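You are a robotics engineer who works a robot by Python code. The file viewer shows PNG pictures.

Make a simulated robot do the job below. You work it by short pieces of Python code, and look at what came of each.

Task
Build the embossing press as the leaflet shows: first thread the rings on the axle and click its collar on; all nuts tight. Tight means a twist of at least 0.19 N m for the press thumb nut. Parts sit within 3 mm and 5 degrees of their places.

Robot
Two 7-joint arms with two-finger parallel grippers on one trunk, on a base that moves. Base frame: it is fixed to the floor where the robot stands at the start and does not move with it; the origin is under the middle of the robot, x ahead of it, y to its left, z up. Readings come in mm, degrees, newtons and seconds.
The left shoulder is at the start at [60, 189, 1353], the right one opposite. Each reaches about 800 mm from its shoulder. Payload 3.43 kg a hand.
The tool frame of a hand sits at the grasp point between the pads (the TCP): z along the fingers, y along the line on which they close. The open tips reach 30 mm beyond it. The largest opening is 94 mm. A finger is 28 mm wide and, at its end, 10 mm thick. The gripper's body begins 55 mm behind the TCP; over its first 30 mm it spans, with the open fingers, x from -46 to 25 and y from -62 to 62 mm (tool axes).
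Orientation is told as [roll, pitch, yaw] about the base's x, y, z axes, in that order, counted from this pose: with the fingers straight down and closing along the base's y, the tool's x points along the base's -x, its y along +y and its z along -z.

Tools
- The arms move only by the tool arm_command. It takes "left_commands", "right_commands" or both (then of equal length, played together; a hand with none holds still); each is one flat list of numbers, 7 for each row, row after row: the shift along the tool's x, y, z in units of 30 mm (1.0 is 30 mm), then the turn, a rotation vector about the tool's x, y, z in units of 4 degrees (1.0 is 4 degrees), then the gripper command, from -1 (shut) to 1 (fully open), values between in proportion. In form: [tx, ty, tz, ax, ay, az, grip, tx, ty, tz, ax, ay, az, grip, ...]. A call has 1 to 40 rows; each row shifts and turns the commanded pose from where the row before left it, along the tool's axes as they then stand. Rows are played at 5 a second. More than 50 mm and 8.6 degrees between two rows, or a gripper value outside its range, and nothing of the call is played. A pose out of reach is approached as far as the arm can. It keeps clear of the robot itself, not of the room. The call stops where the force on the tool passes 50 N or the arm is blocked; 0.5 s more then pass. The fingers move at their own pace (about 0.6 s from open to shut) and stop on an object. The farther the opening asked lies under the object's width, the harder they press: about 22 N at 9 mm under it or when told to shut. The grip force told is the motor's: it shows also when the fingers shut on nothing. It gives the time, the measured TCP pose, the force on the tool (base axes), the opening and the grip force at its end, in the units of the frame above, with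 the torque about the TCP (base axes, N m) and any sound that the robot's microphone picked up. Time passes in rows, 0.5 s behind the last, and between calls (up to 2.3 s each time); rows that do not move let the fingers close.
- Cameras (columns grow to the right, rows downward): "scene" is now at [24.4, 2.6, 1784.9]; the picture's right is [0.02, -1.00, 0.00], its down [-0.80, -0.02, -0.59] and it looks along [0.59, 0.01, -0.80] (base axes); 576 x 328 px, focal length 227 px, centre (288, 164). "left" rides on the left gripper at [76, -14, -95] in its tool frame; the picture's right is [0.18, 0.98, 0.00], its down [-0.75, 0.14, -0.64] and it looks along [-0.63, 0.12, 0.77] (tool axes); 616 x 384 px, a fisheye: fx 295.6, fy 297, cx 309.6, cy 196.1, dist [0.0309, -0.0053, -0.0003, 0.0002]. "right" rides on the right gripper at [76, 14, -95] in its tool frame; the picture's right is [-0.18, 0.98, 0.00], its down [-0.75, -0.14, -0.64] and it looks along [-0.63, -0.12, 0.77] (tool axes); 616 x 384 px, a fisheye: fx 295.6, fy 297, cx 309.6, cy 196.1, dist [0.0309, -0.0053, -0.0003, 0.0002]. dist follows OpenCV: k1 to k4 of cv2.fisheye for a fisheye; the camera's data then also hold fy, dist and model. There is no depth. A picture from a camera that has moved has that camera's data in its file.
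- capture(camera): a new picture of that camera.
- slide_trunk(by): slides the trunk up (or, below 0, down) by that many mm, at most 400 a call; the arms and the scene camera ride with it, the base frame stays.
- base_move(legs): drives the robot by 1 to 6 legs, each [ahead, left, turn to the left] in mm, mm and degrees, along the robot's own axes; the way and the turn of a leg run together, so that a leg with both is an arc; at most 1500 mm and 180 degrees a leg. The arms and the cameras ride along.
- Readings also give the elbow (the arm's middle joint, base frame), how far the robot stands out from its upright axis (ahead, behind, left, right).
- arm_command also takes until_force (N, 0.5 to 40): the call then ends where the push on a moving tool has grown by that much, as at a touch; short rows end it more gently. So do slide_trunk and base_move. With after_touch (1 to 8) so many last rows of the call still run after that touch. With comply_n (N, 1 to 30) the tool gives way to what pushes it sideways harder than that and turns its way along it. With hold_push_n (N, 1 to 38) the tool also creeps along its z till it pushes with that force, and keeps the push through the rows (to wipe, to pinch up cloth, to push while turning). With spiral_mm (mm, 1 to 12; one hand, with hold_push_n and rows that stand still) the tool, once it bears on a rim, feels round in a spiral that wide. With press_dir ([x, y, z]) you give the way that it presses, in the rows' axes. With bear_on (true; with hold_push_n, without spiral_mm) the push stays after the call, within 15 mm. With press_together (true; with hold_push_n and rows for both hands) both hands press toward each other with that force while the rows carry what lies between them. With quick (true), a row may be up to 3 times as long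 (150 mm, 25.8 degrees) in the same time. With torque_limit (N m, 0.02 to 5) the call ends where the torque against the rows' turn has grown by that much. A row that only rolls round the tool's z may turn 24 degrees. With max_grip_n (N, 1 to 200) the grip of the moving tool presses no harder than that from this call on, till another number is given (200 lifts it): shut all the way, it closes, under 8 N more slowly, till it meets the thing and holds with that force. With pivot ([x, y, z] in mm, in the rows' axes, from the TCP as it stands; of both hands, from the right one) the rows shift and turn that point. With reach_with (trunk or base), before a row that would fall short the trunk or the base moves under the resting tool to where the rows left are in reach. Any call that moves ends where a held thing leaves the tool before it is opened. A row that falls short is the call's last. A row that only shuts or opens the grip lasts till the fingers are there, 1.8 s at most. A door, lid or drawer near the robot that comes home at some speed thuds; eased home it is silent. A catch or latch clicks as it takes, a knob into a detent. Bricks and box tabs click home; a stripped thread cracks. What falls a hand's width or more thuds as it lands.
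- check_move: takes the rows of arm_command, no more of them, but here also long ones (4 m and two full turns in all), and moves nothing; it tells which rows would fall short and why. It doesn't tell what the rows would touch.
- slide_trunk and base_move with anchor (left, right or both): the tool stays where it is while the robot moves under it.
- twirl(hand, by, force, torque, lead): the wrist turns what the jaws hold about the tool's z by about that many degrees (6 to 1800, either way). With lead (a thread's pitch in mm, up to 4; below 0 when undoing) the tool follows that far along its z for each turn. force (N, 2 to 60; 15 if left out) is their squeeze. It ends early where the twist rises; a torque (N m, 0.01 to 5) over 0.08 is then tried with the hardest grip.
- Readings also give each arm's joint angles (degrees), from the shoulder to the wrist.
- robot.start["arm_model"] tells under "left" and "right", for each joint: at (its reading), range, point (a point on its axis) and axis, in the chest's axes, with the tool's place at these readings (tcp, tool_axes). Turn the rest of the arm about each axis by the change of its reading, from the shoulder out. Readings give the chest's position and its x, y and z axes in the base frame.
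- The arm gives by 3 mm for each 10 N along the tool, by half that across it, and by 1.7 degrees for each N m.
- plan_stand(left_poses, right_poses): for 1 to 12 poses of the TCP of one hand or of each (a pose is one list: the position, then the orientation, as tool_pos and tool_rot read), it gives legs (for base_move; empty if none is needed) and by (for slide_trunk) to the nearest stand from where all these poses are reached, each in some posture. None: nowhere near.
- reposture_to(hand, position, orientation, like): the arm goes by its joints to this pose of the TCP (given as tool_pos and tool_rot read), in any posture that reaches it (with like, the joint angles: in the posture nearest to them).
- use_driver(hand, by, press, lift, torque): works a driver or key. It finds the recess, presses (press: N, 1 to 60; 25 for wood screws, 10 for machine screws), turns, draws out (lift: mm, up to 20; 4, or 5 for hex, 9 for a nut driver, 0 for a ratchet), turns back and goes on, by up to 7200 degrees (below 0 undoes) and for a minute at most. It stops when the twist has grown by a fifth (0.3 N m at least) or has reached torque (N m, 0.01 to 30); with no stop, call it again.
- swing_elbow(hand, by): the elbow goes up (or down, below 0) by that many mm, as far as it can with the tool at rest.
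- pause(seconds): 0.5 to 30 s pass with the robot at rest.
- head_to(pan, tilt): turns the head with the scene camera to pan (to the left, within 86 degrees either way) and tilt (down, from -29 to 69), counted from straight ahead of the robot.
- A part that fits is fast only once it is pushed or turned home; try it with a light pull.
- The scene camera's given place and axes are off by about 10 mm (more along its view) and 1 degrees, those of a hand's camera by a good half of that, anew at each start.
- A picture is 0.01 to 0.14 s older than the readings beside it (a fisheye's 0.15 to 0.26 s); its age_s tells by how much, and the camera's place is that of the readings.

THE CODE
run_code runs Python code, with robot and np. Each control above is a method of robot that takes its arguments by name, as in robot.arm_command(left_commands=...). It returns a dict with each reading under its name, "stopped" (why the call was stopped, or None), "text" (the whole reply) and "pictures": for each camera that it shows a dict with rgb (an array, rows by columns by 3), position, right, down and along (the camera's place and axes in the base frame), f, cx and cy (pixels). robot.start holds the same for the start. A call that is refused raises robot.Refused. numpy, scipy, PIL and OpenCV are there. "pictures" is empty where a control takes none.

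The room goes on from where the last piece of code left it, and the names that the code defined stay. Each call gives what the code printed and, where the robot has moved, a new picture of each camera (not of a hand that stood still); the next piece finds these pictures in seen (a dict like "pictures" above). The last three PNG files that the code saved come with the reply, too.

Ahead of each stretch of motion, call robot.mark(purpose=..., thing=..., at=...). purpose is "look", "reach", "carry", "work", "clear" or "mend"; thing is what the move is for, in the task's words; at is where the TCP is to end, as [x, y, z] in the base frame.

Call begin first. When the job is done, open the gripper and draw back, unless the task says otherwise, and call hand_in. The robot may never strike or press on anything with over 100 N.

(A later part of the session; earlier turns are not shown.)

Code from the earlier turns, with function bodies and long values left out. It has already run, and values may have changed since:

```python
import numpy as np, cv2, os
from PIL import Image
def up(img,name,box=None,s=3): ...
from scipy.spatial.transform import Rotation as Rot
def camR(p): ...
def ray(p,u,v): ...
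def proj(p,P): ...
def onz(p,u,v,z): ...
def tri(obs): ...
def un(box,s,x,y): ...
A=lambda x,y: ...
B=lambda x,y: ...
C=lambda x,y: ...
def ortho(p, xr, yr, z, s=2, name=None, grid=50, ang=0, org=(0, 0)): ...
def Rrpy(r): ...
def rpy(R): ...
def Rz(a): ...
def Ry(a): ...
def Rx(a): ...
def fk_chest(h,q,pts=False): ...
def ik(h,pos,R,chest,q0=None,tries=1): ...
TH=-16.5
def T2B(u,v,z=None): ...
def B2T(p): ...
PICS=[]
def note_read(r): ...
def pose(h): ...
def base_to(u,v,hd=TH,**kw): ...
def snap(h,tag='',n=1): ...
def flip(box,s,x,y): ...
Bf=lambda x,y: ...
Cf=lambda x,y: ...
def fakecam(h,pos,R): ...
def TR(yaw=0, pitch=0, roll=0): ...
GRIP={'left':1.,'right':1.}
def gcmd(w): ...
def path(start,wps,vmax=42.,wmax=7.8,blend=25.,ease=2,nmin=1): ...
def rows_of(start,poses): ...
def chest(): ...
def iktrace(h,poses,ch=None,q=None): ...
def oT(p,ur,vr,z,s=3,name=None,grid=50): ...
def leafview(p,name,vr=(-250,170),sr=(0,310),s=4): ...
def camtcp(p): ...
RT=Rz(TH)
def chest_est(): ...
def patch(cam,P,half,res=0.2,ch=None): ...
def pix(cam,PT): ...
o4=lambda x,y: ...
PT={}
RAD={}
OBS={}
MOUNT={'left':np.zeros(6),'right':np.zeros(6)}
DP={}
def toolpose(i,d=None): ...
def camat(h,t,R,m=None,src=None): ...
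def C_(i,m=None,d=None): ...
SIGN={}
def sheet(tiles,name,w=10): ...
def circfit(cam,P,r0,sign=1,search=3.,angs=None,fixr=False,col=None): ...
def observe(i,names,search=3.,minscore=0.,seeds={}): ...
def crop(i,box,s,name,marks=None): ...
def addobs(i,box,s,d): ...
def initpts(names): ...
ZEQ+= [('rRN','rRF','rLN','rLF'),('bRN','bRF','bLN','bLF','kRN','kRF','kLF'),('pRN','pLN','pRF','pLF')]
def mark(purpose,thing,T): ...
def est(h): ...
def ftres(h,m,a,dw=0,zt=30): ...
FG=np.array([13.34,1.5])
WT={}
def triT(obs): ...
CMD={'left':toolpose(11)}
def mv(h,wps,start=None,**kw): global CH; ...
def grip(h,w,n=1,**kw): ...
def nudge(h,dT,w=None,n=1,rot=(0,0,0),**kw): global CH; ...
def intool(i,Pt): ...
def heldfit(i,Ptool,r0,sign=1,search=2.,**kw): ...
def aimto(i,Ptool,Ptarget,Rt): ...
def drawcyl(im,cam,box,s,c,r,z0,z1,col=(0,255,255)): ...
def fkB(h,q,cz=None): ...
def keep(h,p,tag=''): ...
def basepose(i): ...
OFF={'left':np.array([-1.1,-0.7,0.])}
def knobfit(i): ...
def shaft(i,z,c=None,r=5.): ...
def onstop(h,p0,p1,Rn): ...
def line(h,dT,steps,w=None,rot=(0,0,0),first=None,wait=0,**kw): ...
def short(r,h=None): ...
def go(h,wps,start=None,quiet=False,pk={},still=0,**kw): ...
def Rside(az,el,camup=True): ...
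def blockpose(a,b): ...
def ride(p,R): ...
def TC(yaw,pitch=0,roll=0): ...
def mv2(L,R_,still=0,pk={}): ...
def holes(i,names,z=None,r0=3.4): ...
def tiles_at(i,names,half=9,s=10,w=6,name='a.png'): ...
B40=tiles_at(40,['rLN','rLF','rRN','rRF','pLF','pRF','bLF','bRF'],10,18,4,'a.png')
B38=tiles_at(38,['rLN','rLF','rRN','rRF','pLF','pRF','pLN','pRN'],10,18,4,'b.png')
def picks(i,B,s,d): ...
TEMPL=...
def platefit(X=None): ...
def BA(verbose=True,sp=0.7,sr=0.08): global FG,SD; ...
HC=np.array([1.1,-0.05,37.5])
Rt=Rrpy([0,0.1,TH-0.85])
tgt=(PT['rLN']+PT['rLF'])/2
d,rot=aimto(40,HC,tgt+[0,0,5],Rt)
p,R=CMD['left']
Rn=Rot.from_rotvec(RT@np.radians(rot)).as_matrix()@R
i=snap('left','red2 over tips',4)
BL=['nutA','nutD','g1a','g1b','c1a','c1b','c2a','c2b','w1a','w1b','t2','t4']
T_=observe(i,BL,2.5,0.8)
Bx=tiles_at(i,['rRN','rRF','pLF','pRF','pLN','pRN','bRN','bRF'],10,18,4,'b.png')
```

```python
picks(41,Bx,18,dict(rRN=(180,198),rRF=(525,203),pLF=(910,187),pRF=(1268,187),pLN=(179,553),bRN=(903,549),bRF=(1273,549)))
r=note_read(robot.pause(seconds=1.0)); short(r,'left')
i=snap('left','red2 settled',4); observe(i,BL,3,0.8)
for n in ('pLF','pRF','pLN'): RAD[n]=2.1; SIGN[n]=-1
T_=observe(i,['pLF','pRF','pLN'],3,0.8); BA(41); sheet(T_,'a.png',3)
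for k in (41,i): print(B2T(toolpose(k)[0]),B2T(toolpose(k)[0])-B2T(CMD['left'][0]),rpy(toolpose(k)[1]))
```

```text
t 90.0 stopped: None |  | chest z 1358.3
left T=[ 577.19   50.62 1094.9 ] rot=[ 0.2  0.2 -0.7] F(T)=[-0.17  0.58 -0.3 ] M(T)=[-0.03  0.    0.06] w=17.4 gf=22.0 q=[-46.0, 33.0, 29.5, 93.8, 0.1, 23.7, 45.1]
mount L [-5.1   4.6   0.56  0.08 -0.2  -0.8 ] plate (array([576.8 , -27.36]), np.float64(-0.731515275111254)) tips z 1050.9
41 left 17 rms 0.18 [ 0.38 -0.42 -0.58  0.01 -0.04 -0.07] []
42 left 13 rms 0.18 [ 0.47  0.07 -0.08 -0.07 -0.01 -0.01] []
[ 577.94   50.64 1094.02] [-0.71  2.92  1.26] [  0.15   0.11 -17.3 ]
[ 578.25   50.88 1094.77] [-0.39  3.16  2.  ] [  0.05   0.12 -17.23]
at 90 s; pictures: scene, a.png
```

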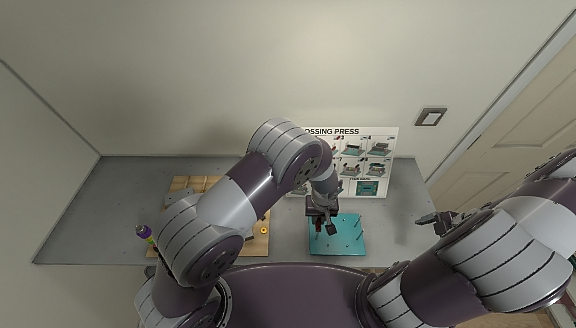

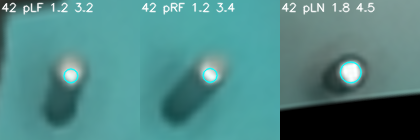

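```python
for n in ('pLF','pRF','pLN'): OBS.pop((42,n),None)
def klt(i,j,names,win=9):
    """carry the observations of picture i over to picture j by matching level patches"""
    out=[]
    for n in names:
        if (i,n) not in OBS: continue
        P=B2T(onz(C_(i),*OBS[(i,n)],PT[n][2])); a=patch(C_(i),P,4.6,.2).astype(np.float32); b=patch(C_(j),P,9.6,.2).astype(np.float32)
        m=cv2.matchTemplate(b,a,cv2.TM_CCOEFF_NORMED); y,x=np.unravel_index(m.argmax(),m.shape)
        if m.max()<0.85 or min(x,y)==0 or max(x,y)==m.shape[0]-1: out.append((n,'x',round(float(m.max()),2))); continue
        sub=lambda l,c,r:0.5*(l-r)/(l-2*c+r)
        xx=x+sub(*m[y,x-1:x+2])-25; yy=y+sub(*m[y-1:y+2,x])-25
        OBS[(j,n)]=pix(C_(j),P+[-yy*.2,-xx*.2,0]); out.append((n,round(float(m.max()),2)))
    return out
print(klt(41,42,['pLF','pRF','pLN','rRN','rRF','bRN','bRF']))
r=nudge('left',(0.2,-0.5,-3.5),n=5)
i=snap('left','red2 creep',4); observe(i,BL,3,0.8); print(klt(41,i,['pLF','pRF','pLN','rRN','rRF','bRN','bRF'])); BA(41)
for k in (41,42,i): print(B2T(toolpose(k)[0]),B2T(toolpose(k)[0])-B2T(PICS[k]['aim'][0]),rpy(toolpose(k)[1]))
print(intool(i,PT['rLN']),intool(i,PT['rLF']))
```

```text
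[('pLF', 1.0), ('pRF', 0.99), ('pLN', 1.0), ('rRN', 1.0), ('rRF', 0.99), ('bRN', 1.0), ('bRF', 1.0)]
t 91.1 stopped: None |  | chest z 1358.3
left T=[ 580.22   50.26 1091.3 ] rot=[ 0.2  0.2 -0.7] F(T)=[ 0.15 -0.16 -0.7 ] M(T)=[ 0.02 -0.    0.03] w=17.4 gf=21.8 q=[-46.0, 33.7, 29.5, 93.2, 0.1, 23.6, 45.1]
  aim [ 578.84   47.22 1089.26] fk [ 578.91   49.94 1092.14] rot err [-0.17 -0.05 -0.25]
[('pLF', 0.97), ('pRF', 0.98), ('pLN', 0.96), ('rRN', 0.99), ('rRF', 0.98), ('bRN', 0.99), ('bRF', 1.0)]
mount L [-5.09  4.6   0.55  0.08 -0.2  -0.8 ] plate (array([576.91, -27.23]), np.float64(-0.7098081226087787)) tips z 1051.2
41 left 17 rms 0.14 [ 0.53 -0.3  -0.48 -0.03 -0.04 -0.05] []
42 left 17 rms 0.13 [ 0.29 -0.06 -0.62  0.01 -0.02 -0.04] []
43 left 16 rms 0.13 [-0.4  -0.27  0.93  0.01  0.01 -0.04] []
[ 578.09   50.76 1094.12] [-0.56  3.04  1.36] [  0.12   0.11 -17.28]
[ 578.06   50.75 1094.23] [-0.58  3.03  1.46] [  0.14   0.11 -17.27]
[ 578.9   49.7 1092.2] [0.05 2.48 2.94] [  0.14   0.11 -17.27]
[25.96 -2.09 41.01] [-24.06  -2.02  40.91]
at 91 s; pictures: scene, left
```

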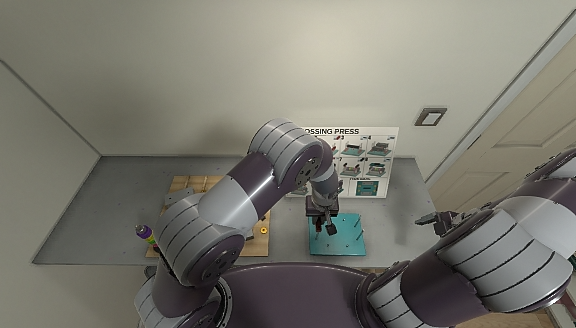

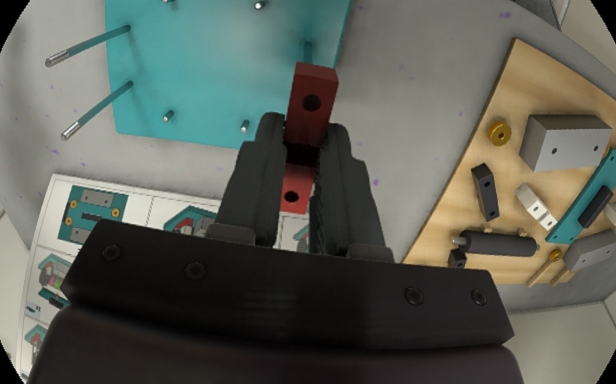

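```python
OFF['left']=np.array([0,0.5,1.5])
r=line('left',(0,0,-91),[.3,.4,.6,1,1.5,2,2,2.5,3,4]+[5]*14+[3.7],first=(0,-0.9,0),until_force=4)
i=snap('left','red2 down',4); observe(i,BL,3,0.8); print(klt(41,i,['pLF','pRF','pLN','rRN','rRF','bRN','bRF'])); BA(i)
print(B2T(toolpose(i)[0]),B2T(toolpose(i)[0])-B2T(PICS[i]['aim'][0]),rpy(toolpose(i)[1]))
print(intool(i,PT['rLN']),intool(i,PT['rLF']))
crop(i,(160,0,420,280),4,'a.png',{n:PT[n] for n in PT});
```

```text
t 94.0 stopped: stopped in row 12 (left hand): the force on the tool changed by as much as was asked; the commanded pose now lies on the row's line, as far along as the tool got |  | chest z 1358.2
left T=[ 577.53   46.65 1072.9 ] rot=[ 0.3  0.2 -0.7] F(T)=[-0.01 -0.32 -0.6 ] M(T)=[-0.04  0.02 -0.03] w=17.4 gf=22.0 q=[-46.4, 36.4, 30.3, 91.5, 0.0, 21.9, 45.5]
  aim [578.84  46.32 998.26] cmd [ 578.84   46.32 1072.02] fk [ 577.43   47.82 1073.78] rot err [-0.07 -0.   -0.35]
[('pLF', 'x', 0.6), ('pRF', 0.97), ('pLN', 0.97), ('rRN', 0.96), ('rRF', 0.94), ('bRN', 0.97), ('bRF', 0.99)]
mount L [-5.1   4.61  0.56  0.08 -0.19 -0.8 ] plate (array([576.86, -27.19]), np.float64(-0.7095075608156708)) tips z 1051.3
44 left 14 rms 0.15 [ 0.3  -0.37 -0.51 -0.03  0.   -0.01] []
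[ 577.99   47.06 1072.68] [-0.85  0.74  0.66] [  0.2    0.13 -17.27]
[25.17  0.63 21.42] [-24.85   0.7   21.31]
at 94 s; pictures: scene, left, a.png
```

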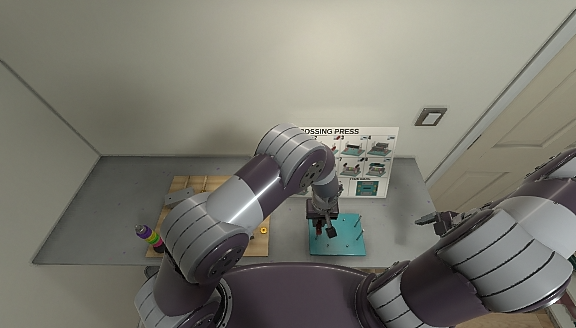

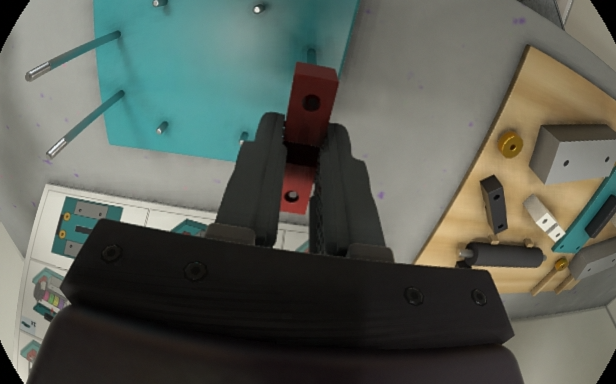

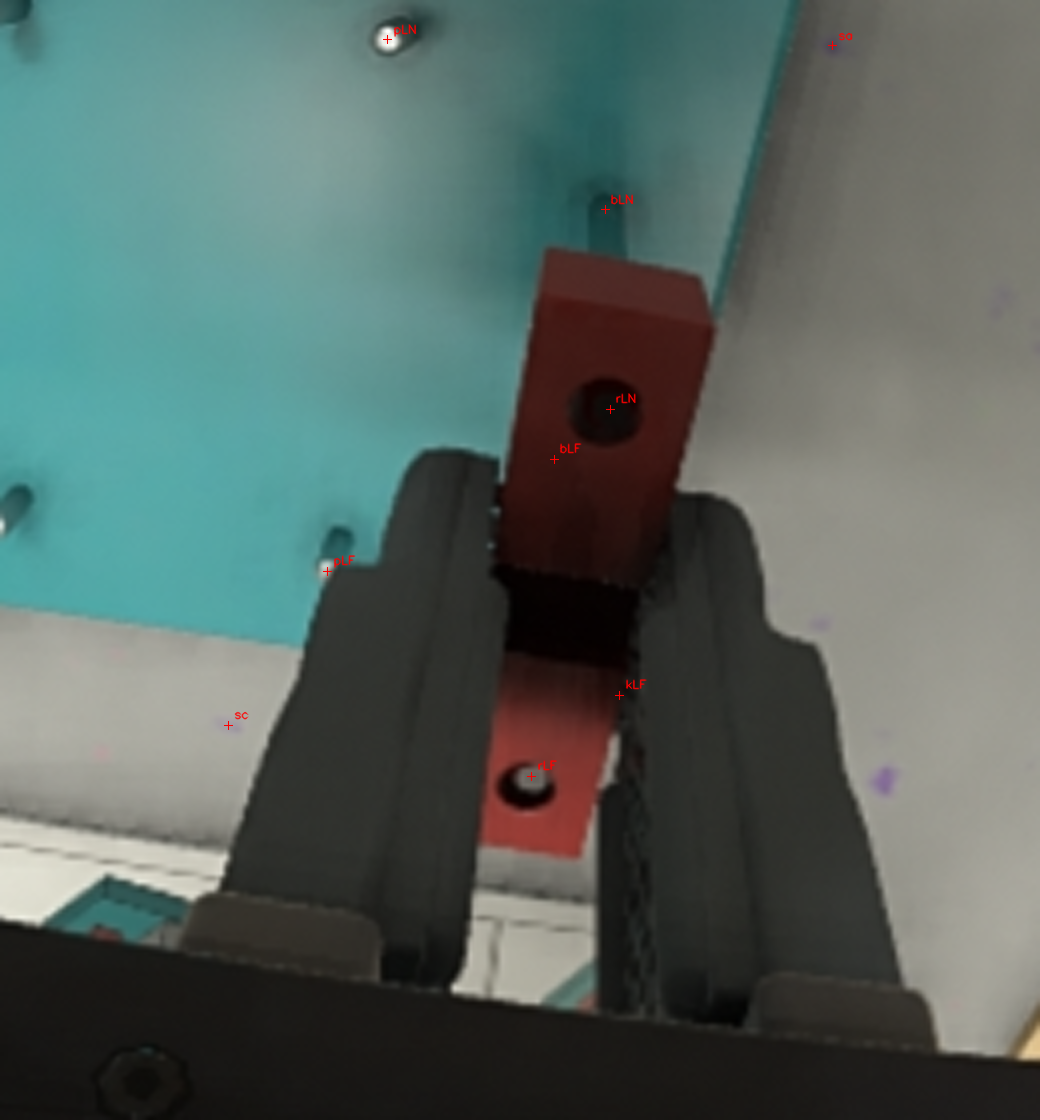

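```python
r=line('left',(0,0,-72),[.5,1,2,3]+[5]*12+[3.5,2],first=(0.6,0.8,0.5),wait=1,until_force=8)
i=snap('left','red2 down2',4); observe(i,BL,3,0.8); print(klt(44,i,['pLF','pRF','pLN','pRN','bRN','bRF'])); BA(i)
print(B2T(toolpose(i)[0]),B2T(toolpose(i)[0])-B2T(PICS[i]['aim'][0]),rpy(toolpose(i)[1]))
print(intool(i,PT['rLN']),intool(i,PT['rLF']))
crop(i,(160,0,420,280),3,'a.png',{n:PT[n] for n in PT});
```

```text
t 98.2 stopped: None |  | chest z 1358.3
left T=[ 579.84   48.38 1001.7 ] rot=[ 0.2  0.2 -0.7] F(T)=[ 0.6   0.07 -0.6 ] M(T)=[ 0.02  0.04 -0.03] w=17.4 gf=21.9 q=[-46.1, 47.8, 32.3, 84.1, 0.2, 15.8, 45.2]
  aim [ 579.44   47.12 1000.52] cmd [ 579.44   47.12 1000.52] fk [ 579.39   48.51 1002.37] rot err [-0.18 -0.03 -0.15]
[('pRF', 0.94), ('pLN', 0.98), ('bRN', 0.97), ('bRF', 0.99)]
mount L [-5.08  4.61  0.53  0.08 -0.2  -0.8 ] plate (array([576.92, -27.19]), np.float64(-0.6867007129269219)) tips z 1051.4
45 left 10 rms 0.20 [-0.46 -0.05  0.03  0.04  0.   -0.07] []
[ 579.11   48.1  1001.73] [-0.33  0.98  1.21] [  0.17   0.15 -17.25]
[ 26.43  -0.21 -49.6 ] [-23.59  -0.14 -49.73]
at 98 s; pictures: scene, left, a.png
```

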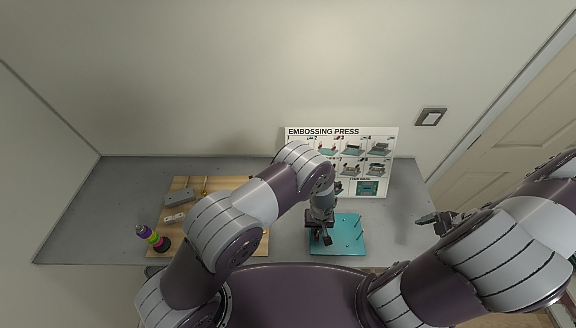

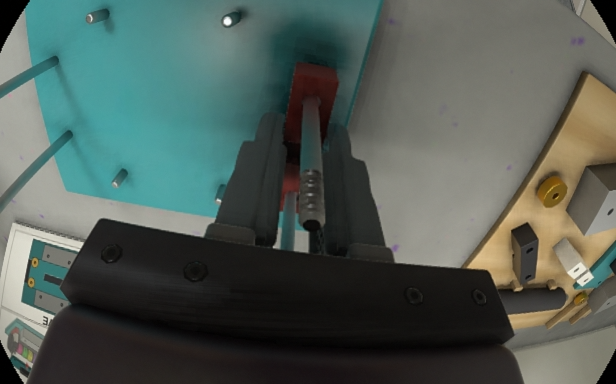

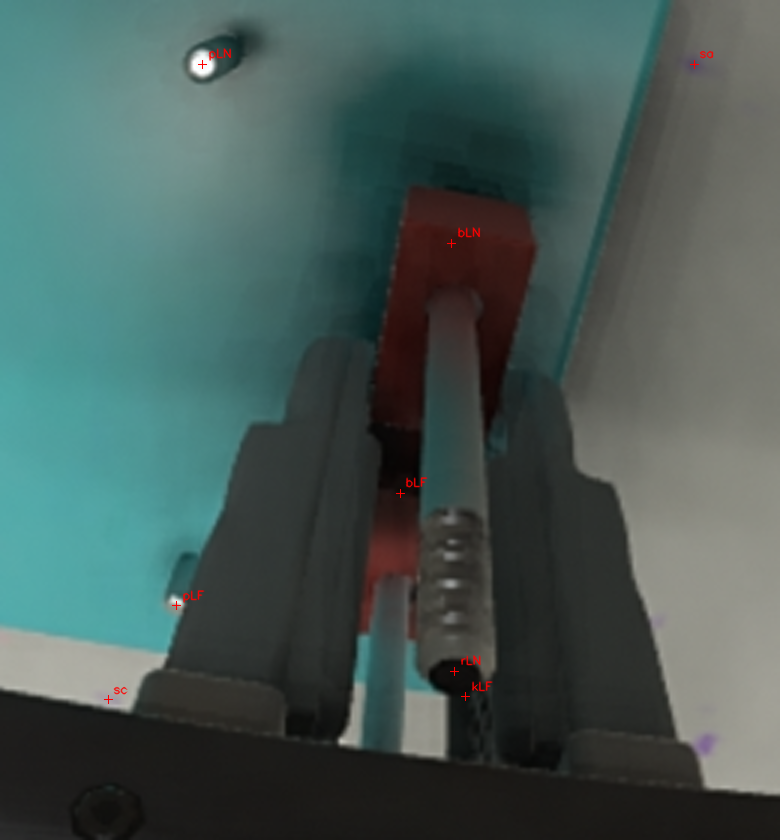

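```python
r=line('left',(0,0,-3.5),[1,1],until_force=4)
mark('clear','red block',(579,47,1105))
r=grip('left',32,1)
p=B2T(CMD['left'][0]); c,yaw,_=blockpose('red1b','red1a'); print(c,yaw)
OFF['left']=np.array([0,0.3,1.2]); G=np.r_[c[:2],987.5]-OFF['left']
ROFF=Rot.from_rotvec(RT@np.radians([0.2,0.0,0.1])).as_matrix()
mark('reach','red block',(c[0],c[1],987.5))
r=mv('left',[((p[0],p[1],1125),CMD['left'][1]),((G[0],G[1]-30,1075),TC(yaw)),((G[0],G[1],1035),TC(yaw)),(G,TC(yaw))],pk=dict(blend=35,ease=3))
i=snap('left','at red1',4); j=snap('right','red2 placed',4); print(i,j)
crop(i,(100,0,516,300),3,'a.png',{n:PT[n] for n in PT})
up(PICS[j]['rgb'][::-1,::-1].copy(),'b.png',(210,80,400,260),5)
```

```text
t 98.9 stopped: None |  | chest z 1358.3
left T=[579.44  46.9  997.6 ] rot=[ 0.2  0.2 -0.7] F(T)=[ 0.27 -0.55 -0.2 ] M(T)=[0.03 0.01 0.02] w=17.4 gf=22.3 q=[-46.1, 48.4, 32.4, 83.7, 0.1, 15.6, 45.2]
  aim [579.44  47.12 997.02] cmd [579.44  47.12 997.02] fk [579.    49.06 998.6 ] rot err [-0.09  0.02 -0.25]
t 99.5 stopped: None |  | chest z 1358.3
left T=[579.47  46.81 997.8 ] rot=[ 0.3  0.3 -0.7] F(T)=[-0.37  0.2  -0.4 ] M(T)=[ 0.02 -0.02  0.  ] w=32.3 gf=0.1 q=[-46.1, 48.4, 32.3, 83.6, 0.1, 15.7, 45.2]
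[515.66 484.85 967.61] 89.95825217560912
rows 20
t 104.1 stopped: None |  | chest z 1355.2
left T=[514.92 487.94 982.3 ] rot=[-0.1  0.4 90.2] F(T)=[-0.48 -0.14  0.4 ] M(T)=[-0.06 -0.01  0.  ] w=32.3 gf=0.1 q=[38.3, 37.5, 47.9, 101.7, -2.6, -7.0, 54.5]
  aim [515.66 484.55 986.3 ] fk [514.19 486.7  982.55] rot err [-0.42 -0.1   0.21]
46 47
at 104 s; pictures: scene, left, a.png, b.png
```

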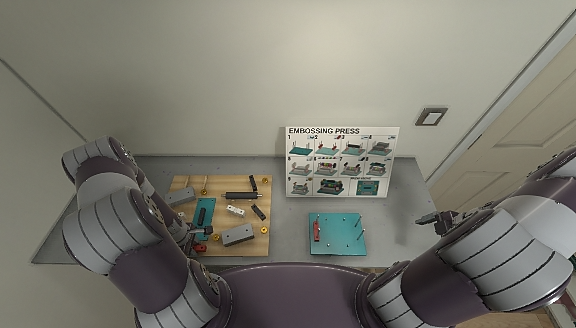

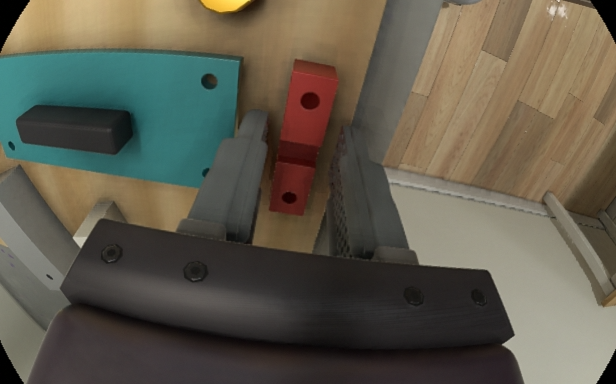

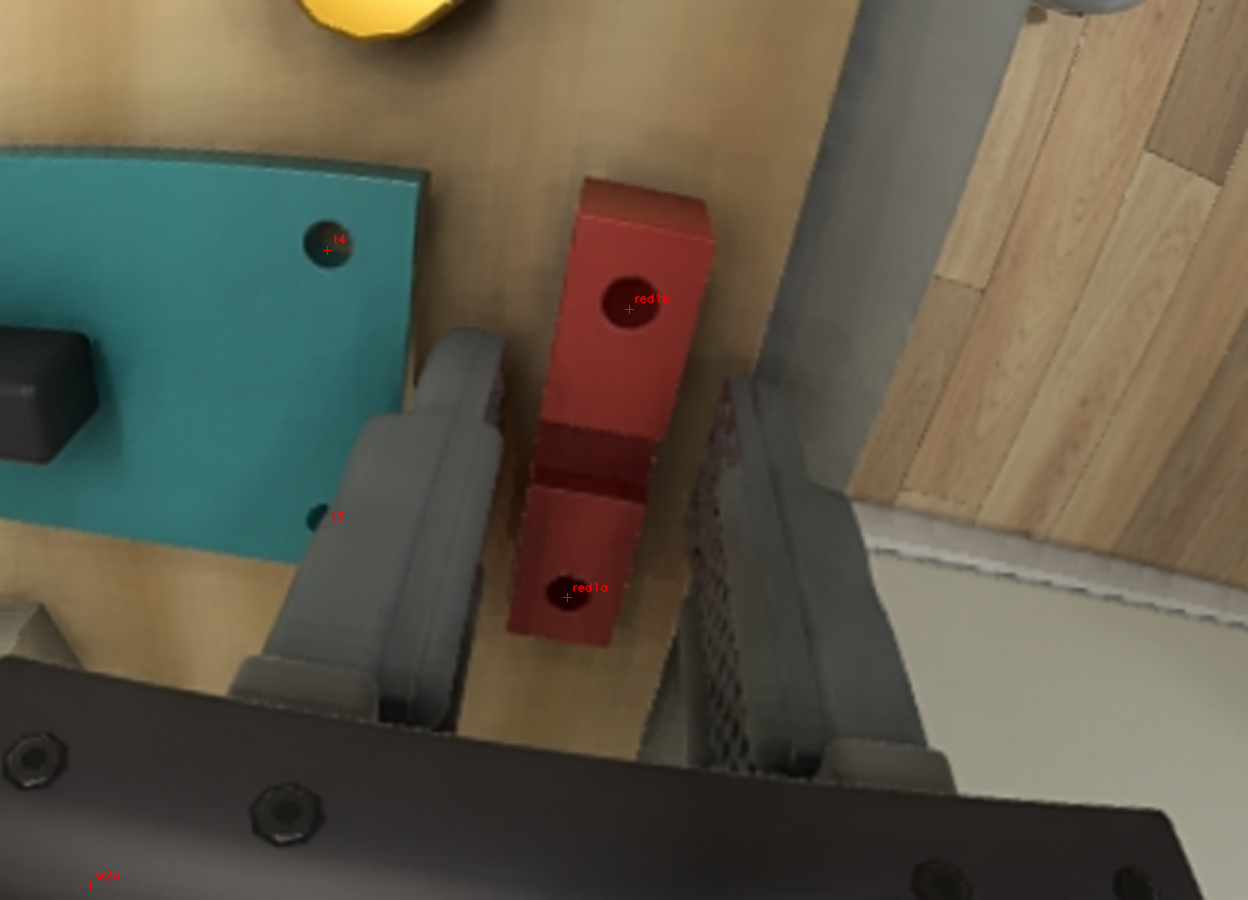

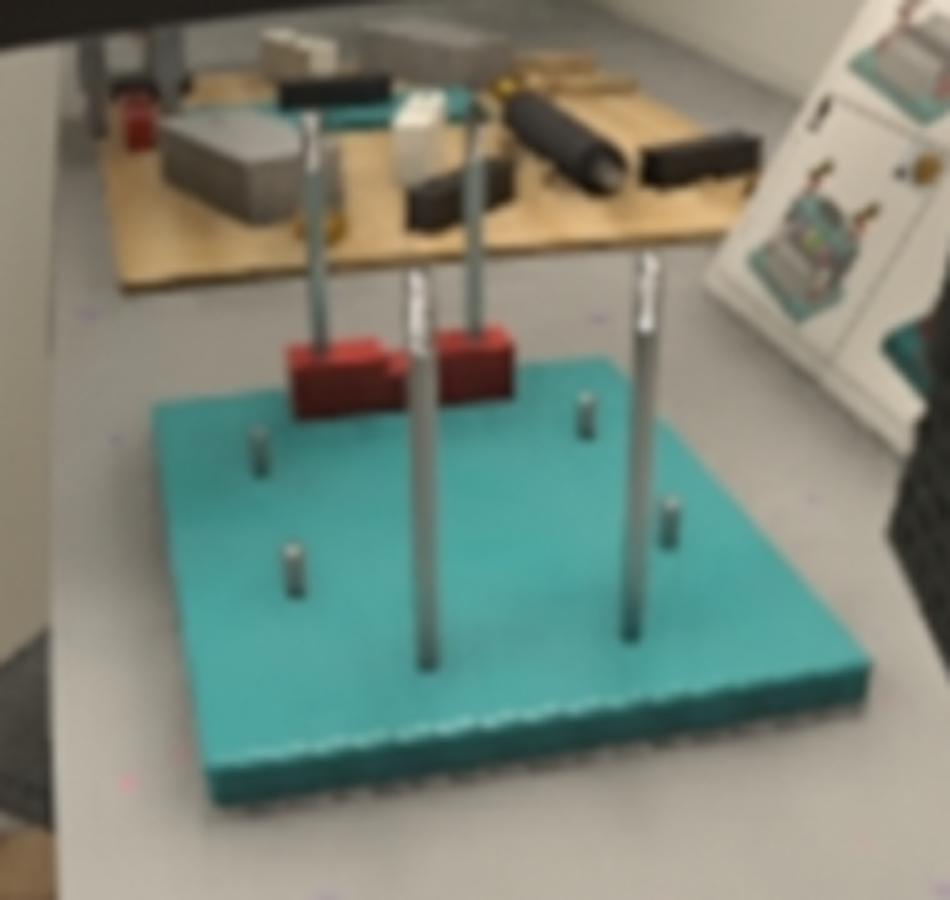

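```python
observe(46,['red1a','red1b','t4','t2','g2b'],3,0.8); BA(46); tp=B2T(toolpose(46)[0]); print(tp,tp-B2T(CMD['left'][0]))
def nudge_close(h,dT,n=2,w=0,still=2,rot=(0,0,0),**kw):
    p,R=CMD[h]; g=gcmd(w) if w>0 else -1.; Rn=Rot.from_rotvec(RT@np.radians(rot)).as_matrix()@R
    ps=[(p+RT@np.array(dT,float)*(k+1)/n,Rn,GRIP[h]) for k in range(n)]; ps+=[ps[-1][:2]+(g,)]*(still+1)
    r=note_read(robot.arm_command(**{h+'_commands':rows_of((p,R),ps)},**kw)); GRIP[h]=g; CMD[h]=ps[-1][:2]; short(r,h); return r
r=nudge_close('left',(0.5,-1.2,3.5))
i=snap('left','hold red1',4); observe(i,['t4','t2','g2b'],3,0.8); BA(i)
HH=holes(i,['red1b','red1a']); print(B2T(toolpose(i)[0]),rpy(toolpose(i)[1]),B2T(toolpose(i)[0])-B2T(CMD['left'][0]))
crop(i,(230,40,380,230),4,'a.png');
```

```text
mount L [-5.19  4.61  0.71  0.08 -0.2  -0.8 ] plate (array([577.02, -27.21]), np.float64(-0.6803438974843379)) tips z 1051.2
46 left 3 rms 0.02 [ 0.01  0.57  0.08  0.    0.   -0.  ] []
[514.55 487.74 982.27] [-1.11  3.2  -4.03]
t 105.7 stopped: None |  | chest z 1355.2
left T=[514.71 486.21 986.4 ] rot=[-0.2  0.2 90.1] F(T)=[ 0.33 -0.42  0.5 ] M(T)=[-0.01  0.02 -0.03] w=17.5 gf=22.0 q=[37.9, 36.5, 47.9, 102.6, -2.2, -6.9, 54.4]
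mount L [-5.18  4.62  0.7   0.08 -0.2  -0.8 ] plate (array([577.02, -27.2 ]), np.float64(-0.681996651047563)) tips z 1051.2
48 left 1 rms 0.02 [-0.23 -0.15 -0.12 -0.    0.   -0.  ] []
red1b [25.3  -0.   19.03] 3.69 2.4
red1a [-24.98  -0.12  18.71] 3.44 1.39
spacing 50.28036587040333
[514.51 484.97 986.32] [-0.1   0.18 73.65] [-1.65  1.63 -3.48]
at 106 s; pictures: scene, left, a.png
```

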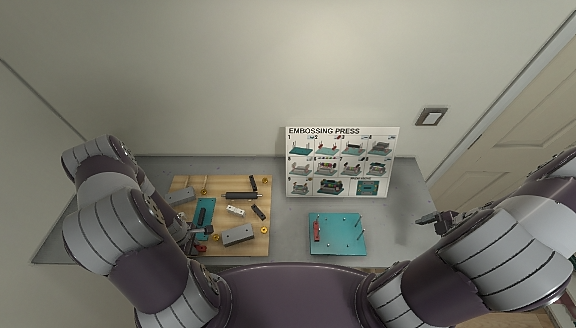

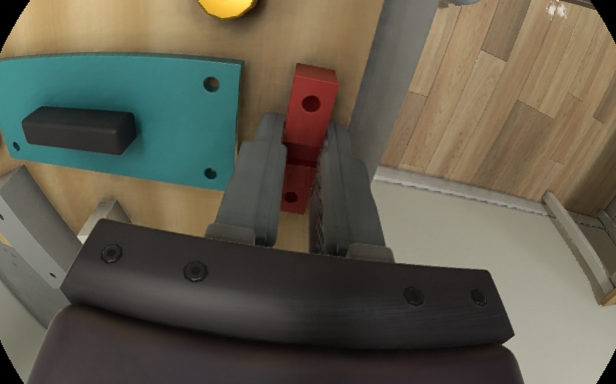

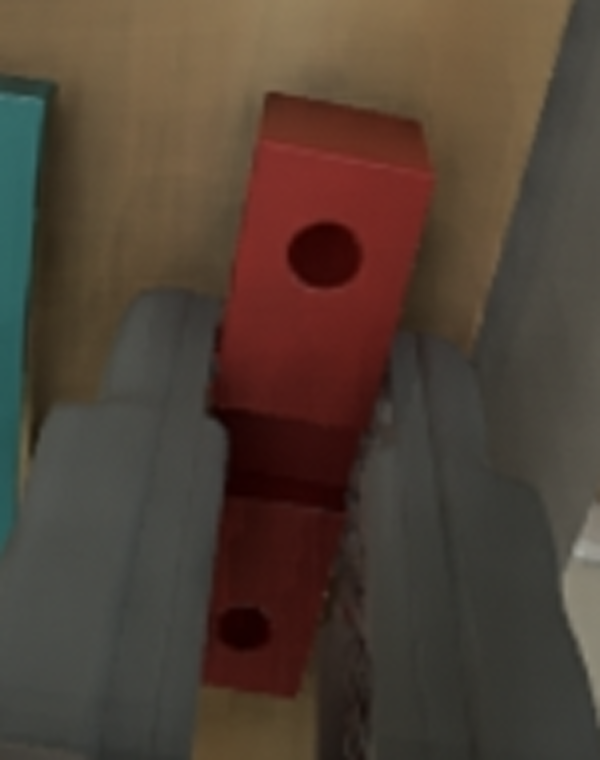

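```python
HC=np.array([0.3,-0.06,38.2]); Rt=Rrpy([0,0,TH-0.65]); tgt=(PT['rRN']+PT['rRF'])/2
OFF['left']=np.array([-0.5,0.8,1.0])
B_=tgt+[0,0,8]-B2T(Rt@HC)-OFF['left']; print(B_)
mark('carry','red block',(tgt[0],tgt[1],997))
p=B2T(CMD['left'][0])
r=mv('left',[((p[0],p[1],1060),CMD['left'][1]),((560,150,1122),TC(20)),((B_[0],B_[1],1122),TC(-0.65)),(B_,TC(-0.65))],pk=dict(blend=30,ease=4))
i=snap('left','red1 over tips',4); T_=observe(i,BL,3,1.0); print(i,heldfit(i,HH[0],3.6),heldfit(i,HH[1],3.6))
Bx=tiles_at(i,['rLN','rLF','pLF','pRF','pLN','pRN','bRN','kRF'],10,18,4,'b.png')
crop(i,(200,0,616,260),4,'a.png',{n:PT[n] for n in PT});
```

```text
[ 576.93 -102.95 1096.41]
rows 21
t 110.4 stopped: None |  | chest z 1360.5
left T=[ 576.43 -102.09 1094.5 ] rot=[ 0.2  0.2 -0.4] F(T)=[-0.43  0.39 -1.  ] M(T)=[0.02 0.01 0.03] w=17.5 gf=22.1 q=[-58.4, 54.9, 15.4, 65.8, 0.2, 44.0, 57.7]
  aim [ 576.93 -102.95 1096.41] fk [ 574.42 -101.48 1096.7 ] rot err [-0.08  0.18  0.04]
49 (array([25.33, -0.  , 19.03]), np.float64(3.663984177553658), np.float64(2.6804823055378555)) (array([-24.71,  -0.03,  18.71]), np.float64(3.614242227032209), np.float64(2.7962467206124506))
at 110 s; pictures: scene, left, b.png, a.png
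```

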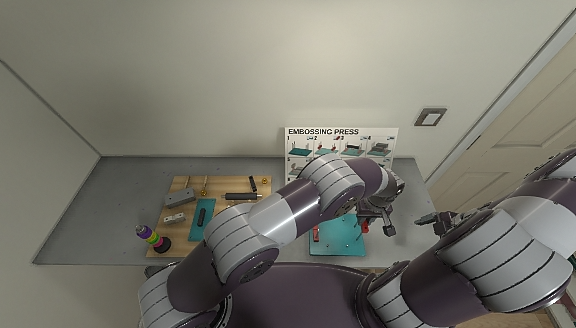

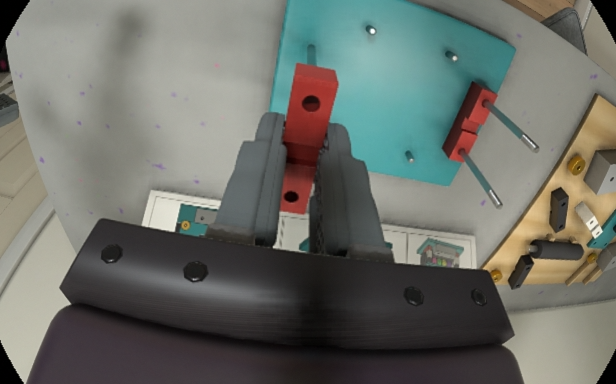

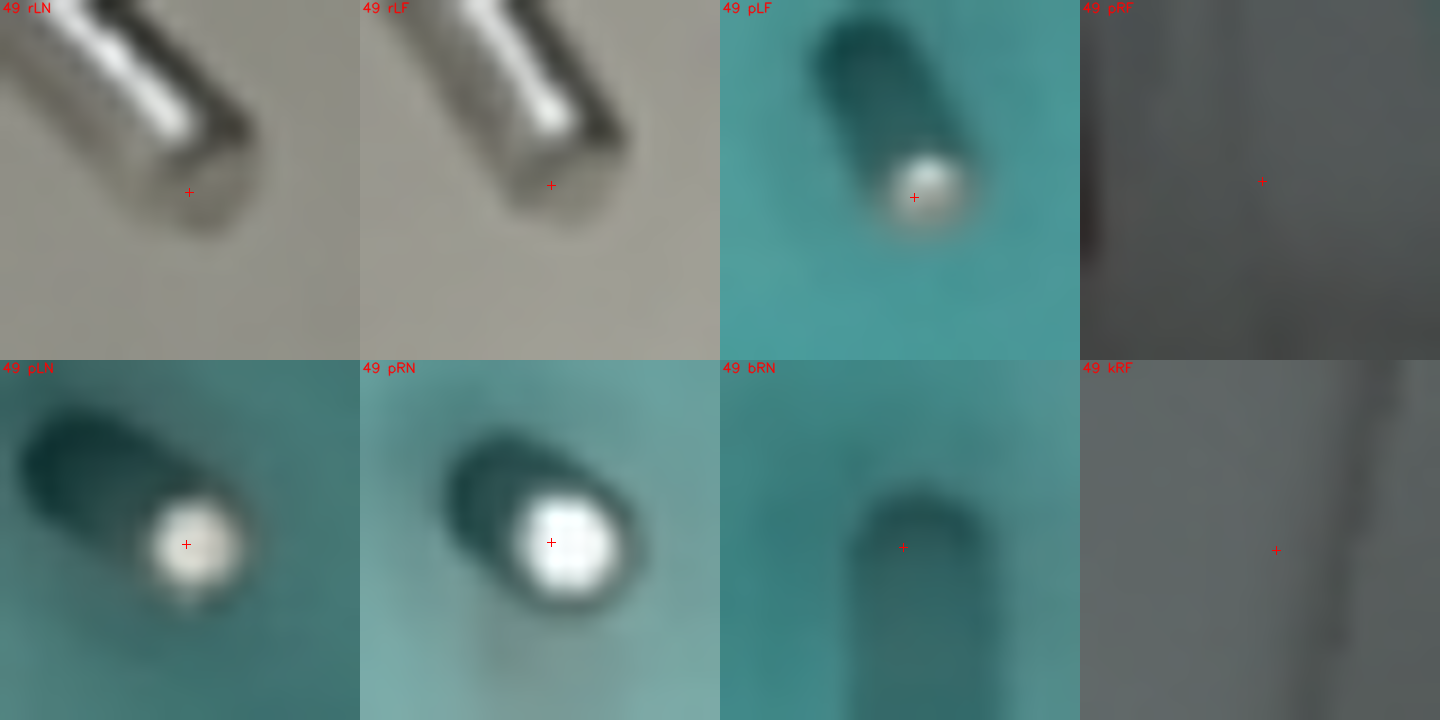

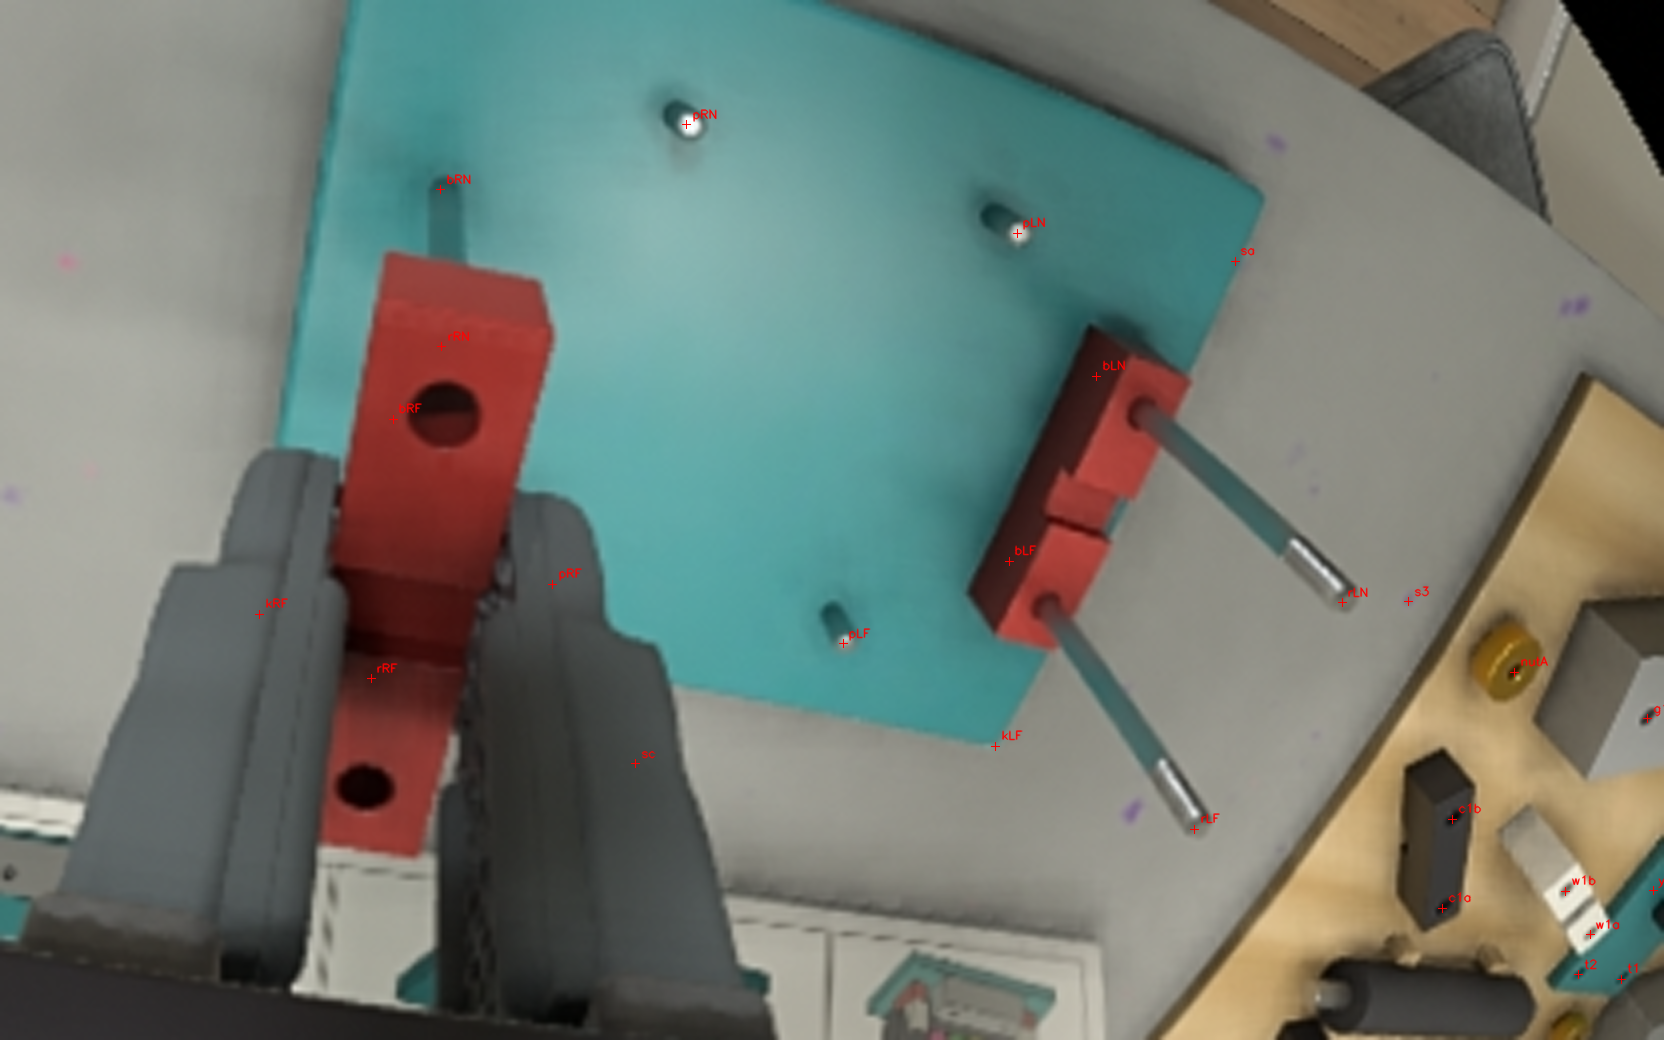

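```python
picks(49,Bx,18,dict(rLN=(218,188),rLF=(578,190),pLF=(926,195),pLN=(194,546),pRN=(569,545),bRN=(920,546)))
BA(49)
print(B2T(toolpose(49)[0]),B2T(toolpose(49)[0])-B2T(CMD['left'][0]),rpy(toolpose(49)[1]))
print(intool(49,PT['rRN']),intool(49,PT['rRF']),shaft(49,985,PT['rRN'],3.),PT['rRN'])
print(aimto(49,HC,(PT['rRN']+PT['rRF'])/2+[0,0,5],Rt))
```

```text
mount L [-5.21  4.62  0.69  0.08 -0.18 -0.8 ] plate (array([576.95, -27.12]), np.float64(-0.6776891975858607)) tips z 1051.5
49 left 13 rms 0.27 [ 0.2  -0.77 -0.23  0.09  0.03 -0.03] []
[ 575.48 -102.87 1095.2 ] [-1.45  0.07 -1.21] [  0.21   0.22 -17.01]
[24.22  0.69 43.99] [-25.72   0.51  43.77] (array([ 551.08, -101.66,  985.  ]), np.float64(5.997794582340252)) [ 551.11 -101.8  1051.31]
(array([ 0.89,  0.82, -0.68]), array([-0.22, -0.22, -0.14]))
at 110 s; pictures: none, as the robot has not moved
```

```python
OFF['left']=np.array([-0.5,0.5,0])
r=line('left',(0,0,-96.5),[.6,1,1.4,1.6,2,2.5,3,4]+[5]*15+[3.4,2],first=(0.45,0.35,0),rot=(-0.15,-0.15,-0.12),until_force=7)
i=snap('left','red1 down',4); print(klt(49,i,['pLF','pLN','pRN','rLN','rLF'])); BA(i)
print(B2T(toolpose(i)[0]),B2T(toolpose(i)[0])-B2T(PICS[i]['aim'][0]),rpy(toolpose(i)[1]))
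print(intool(i,PT['rRN']),intool(i,PT['rRF']))
crop(i,(160,0,616,280),3,'a.png',{n:PT[n] for n in PT});
```

```text
t 113.2 stopped: stopped in row 12 (left hand): the force on the tool changed by as much as was asked; the commanded pose now lies on the row's line, as far along as the tool got |  | chest z 1360.5
left T=[ 576.37 -103.98 1074.1 ] rot=[-0.3 -0.2 -0.5] F(T)=[0.01 0.32 0.4 ] M(T)=[-0.03  0.   -0.04] w=17.5 gf=22.1 q=[-58.3, 57.3, 16.1, 64.6, -0.1, 41.4, 57.8]
  aim [ 577.38 -102.6   999.91] cmd [ 577.38 -102.6  1075.08] fk [ 576.48 -101.72 1075.49] rot err [-0.42 -0.21  0.14]
[('pLF', 0.93), ('pLN', 0.98), ('pRN', 0.98), ('rLN', 0.96), ('rLF', 0.98)]
mount L [-5.24  4.64  0.71  0.09 -0.17 -0.79] plate (array([576.94, -27.17]), np.float64(-0.6724727744956918)) tips z 1051.7
50 left 5 rms 0.30 [ 0.16  0.45 -1.24 -0.01  0.03 -0.02] []
[ 576.77 -102.22 1073.22] [-0.61  0.37 -1.85] [ -0.33  -0.25 -17.06]
[25.77  0.24 21.7 ] [-24.16   0.11  21.9 ]
at 113 s; pictures: scene, left, a.png
```

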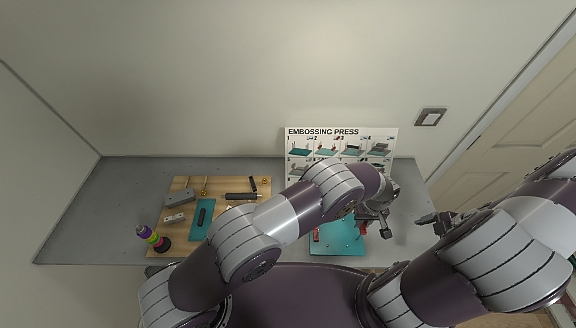

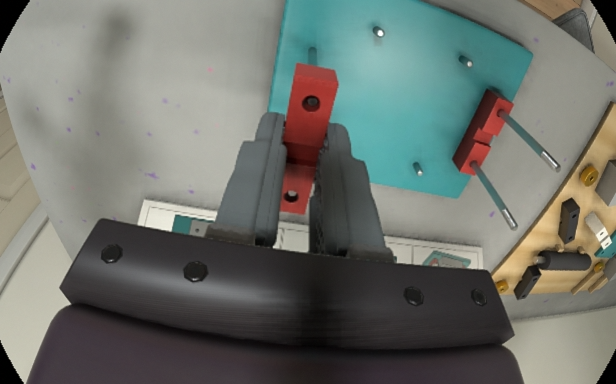

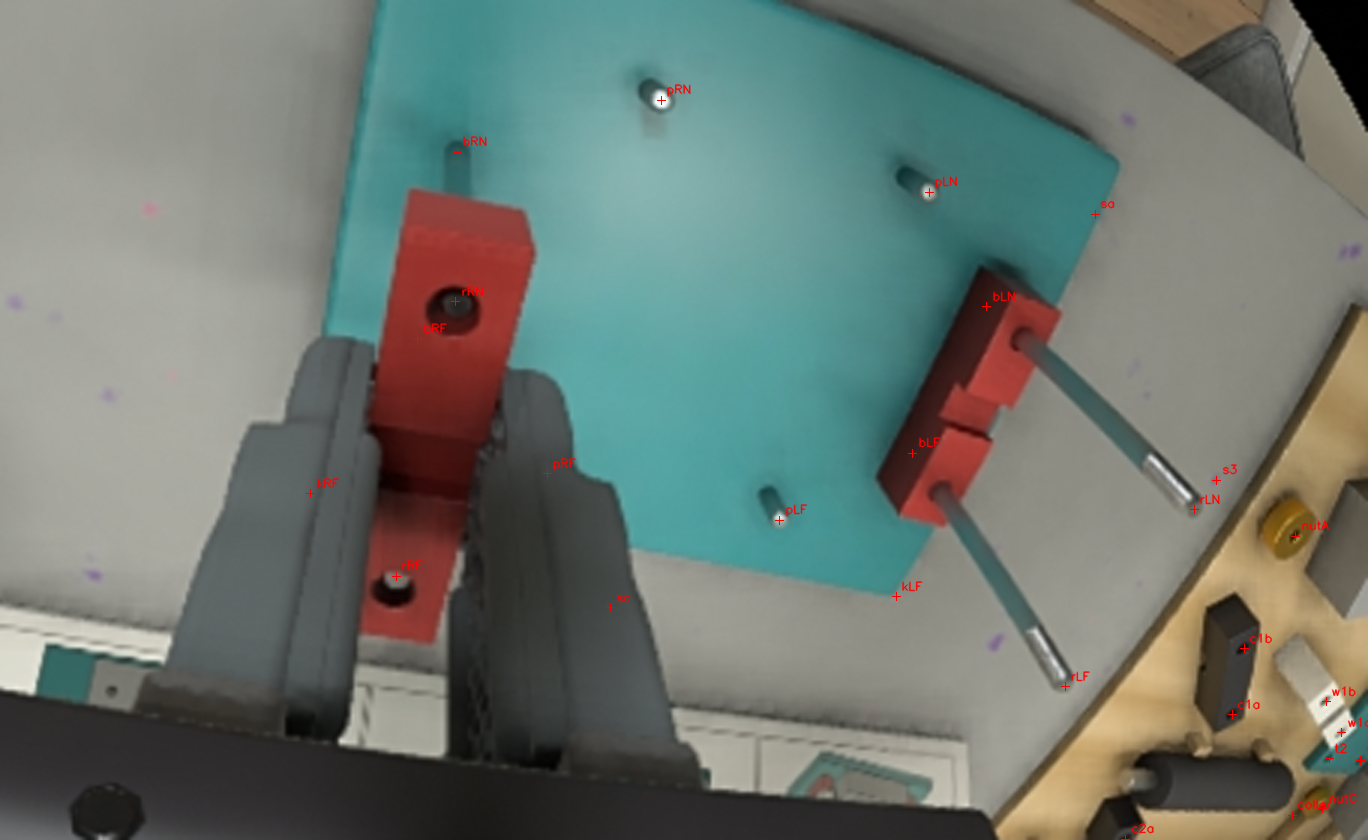

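```python
r=line('left',(0,0,-75),[.5,1,1.5,2,3]+[5]*12+[4,3],first=(-0.45,0.2,0.6),rot=(0.15,0.15,0),wait=1,until_force=7)
i=snap('left','red1 down2',4); print(klt(50,i,['pLF','pLN','pRN'])); BA(i)
print(B2T(toolpose(i)[0]),B2T(toolpose(i)[0])-B2T(PICS[i]['aim'][0]),rpy(toolpose(i)[1]))
print(intool(i,PT['rRN']),intool(i,PT['rRF']))
crop(i,(160,0,616,280),2.5,'a.png',{n:PT[n] for n in PT});
```

```text
t 117.6 stopped: None |  | chest z 1360.5
left T=[ 576.96 -101.41  999.2 ] rot=[ 0.1 -0.1 -0.6] F(T)=[ 0.03 -1.87 -0.4 ] M(T)=[-0.06  0.   -0.01] w=17.5 gf=22.2 q=[-58.3, 68.8, 16.2, 57.1, -0.2, 37.8, 57.9]
  aim [ 576.93 -102.4  1000.68] cmd [ 576.93 -102.4  1000.68] fk [ 575.85 -100.22  999.97] rot err [-0.11 -0.14  0.16]
[('pLF', 0.92), ('pLN', 0.9), ('pRN', 0.97)]
mount L [-5.25  4.64  0.71  0.09 -0.17 -0.79] plate (array([576.9 , -27.13]), np.float64(-0.6804018039703777)) tips z 1051.7
51 left 3 rms 0.13 [ 0.33 -0.51 -0.33 -0.    0.02  0.02] []
[ 576.64 -101.51  998.57] [-0.29  0.89 -2.1 ] [  0.1   -0.08 -17.05]
[ 25.52  -0.45 -52.89] [-24.42  -0.6  -52.84]
at 118 s; pictures: scene, left, a.png
```

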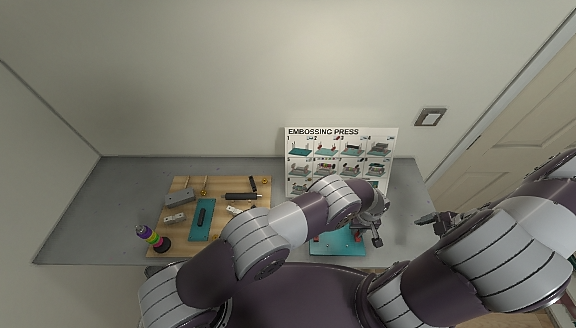

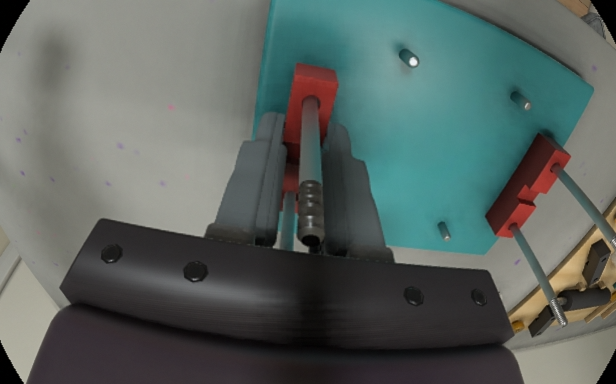

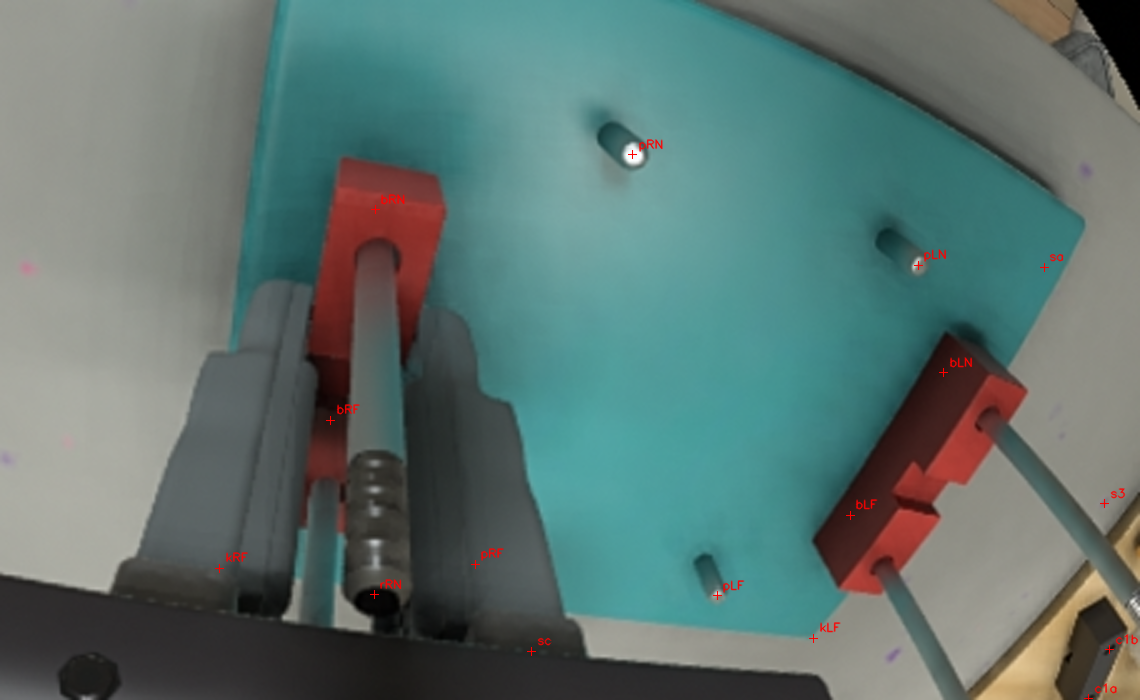

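```python
ims=[oT(C_(k),(690,775),(240,450),965,6,None,10) for k in (4,36,40)]
Image.fromarray(np.vstack(ims)).save('a.png')
print('stub end L',triT([(17,un((100,0),4,198,762)),(22,un((100,0),3,1087,517)),(11,un((100,0),4,131,637))]))
```

```text
stub end L (array([728.06, 430.36, 963.05]), [array([-0.8,  0. ]), array([-0.5, -1.2]), array([0.4, 0.9])])
at 118 s; pictures: a.png
```

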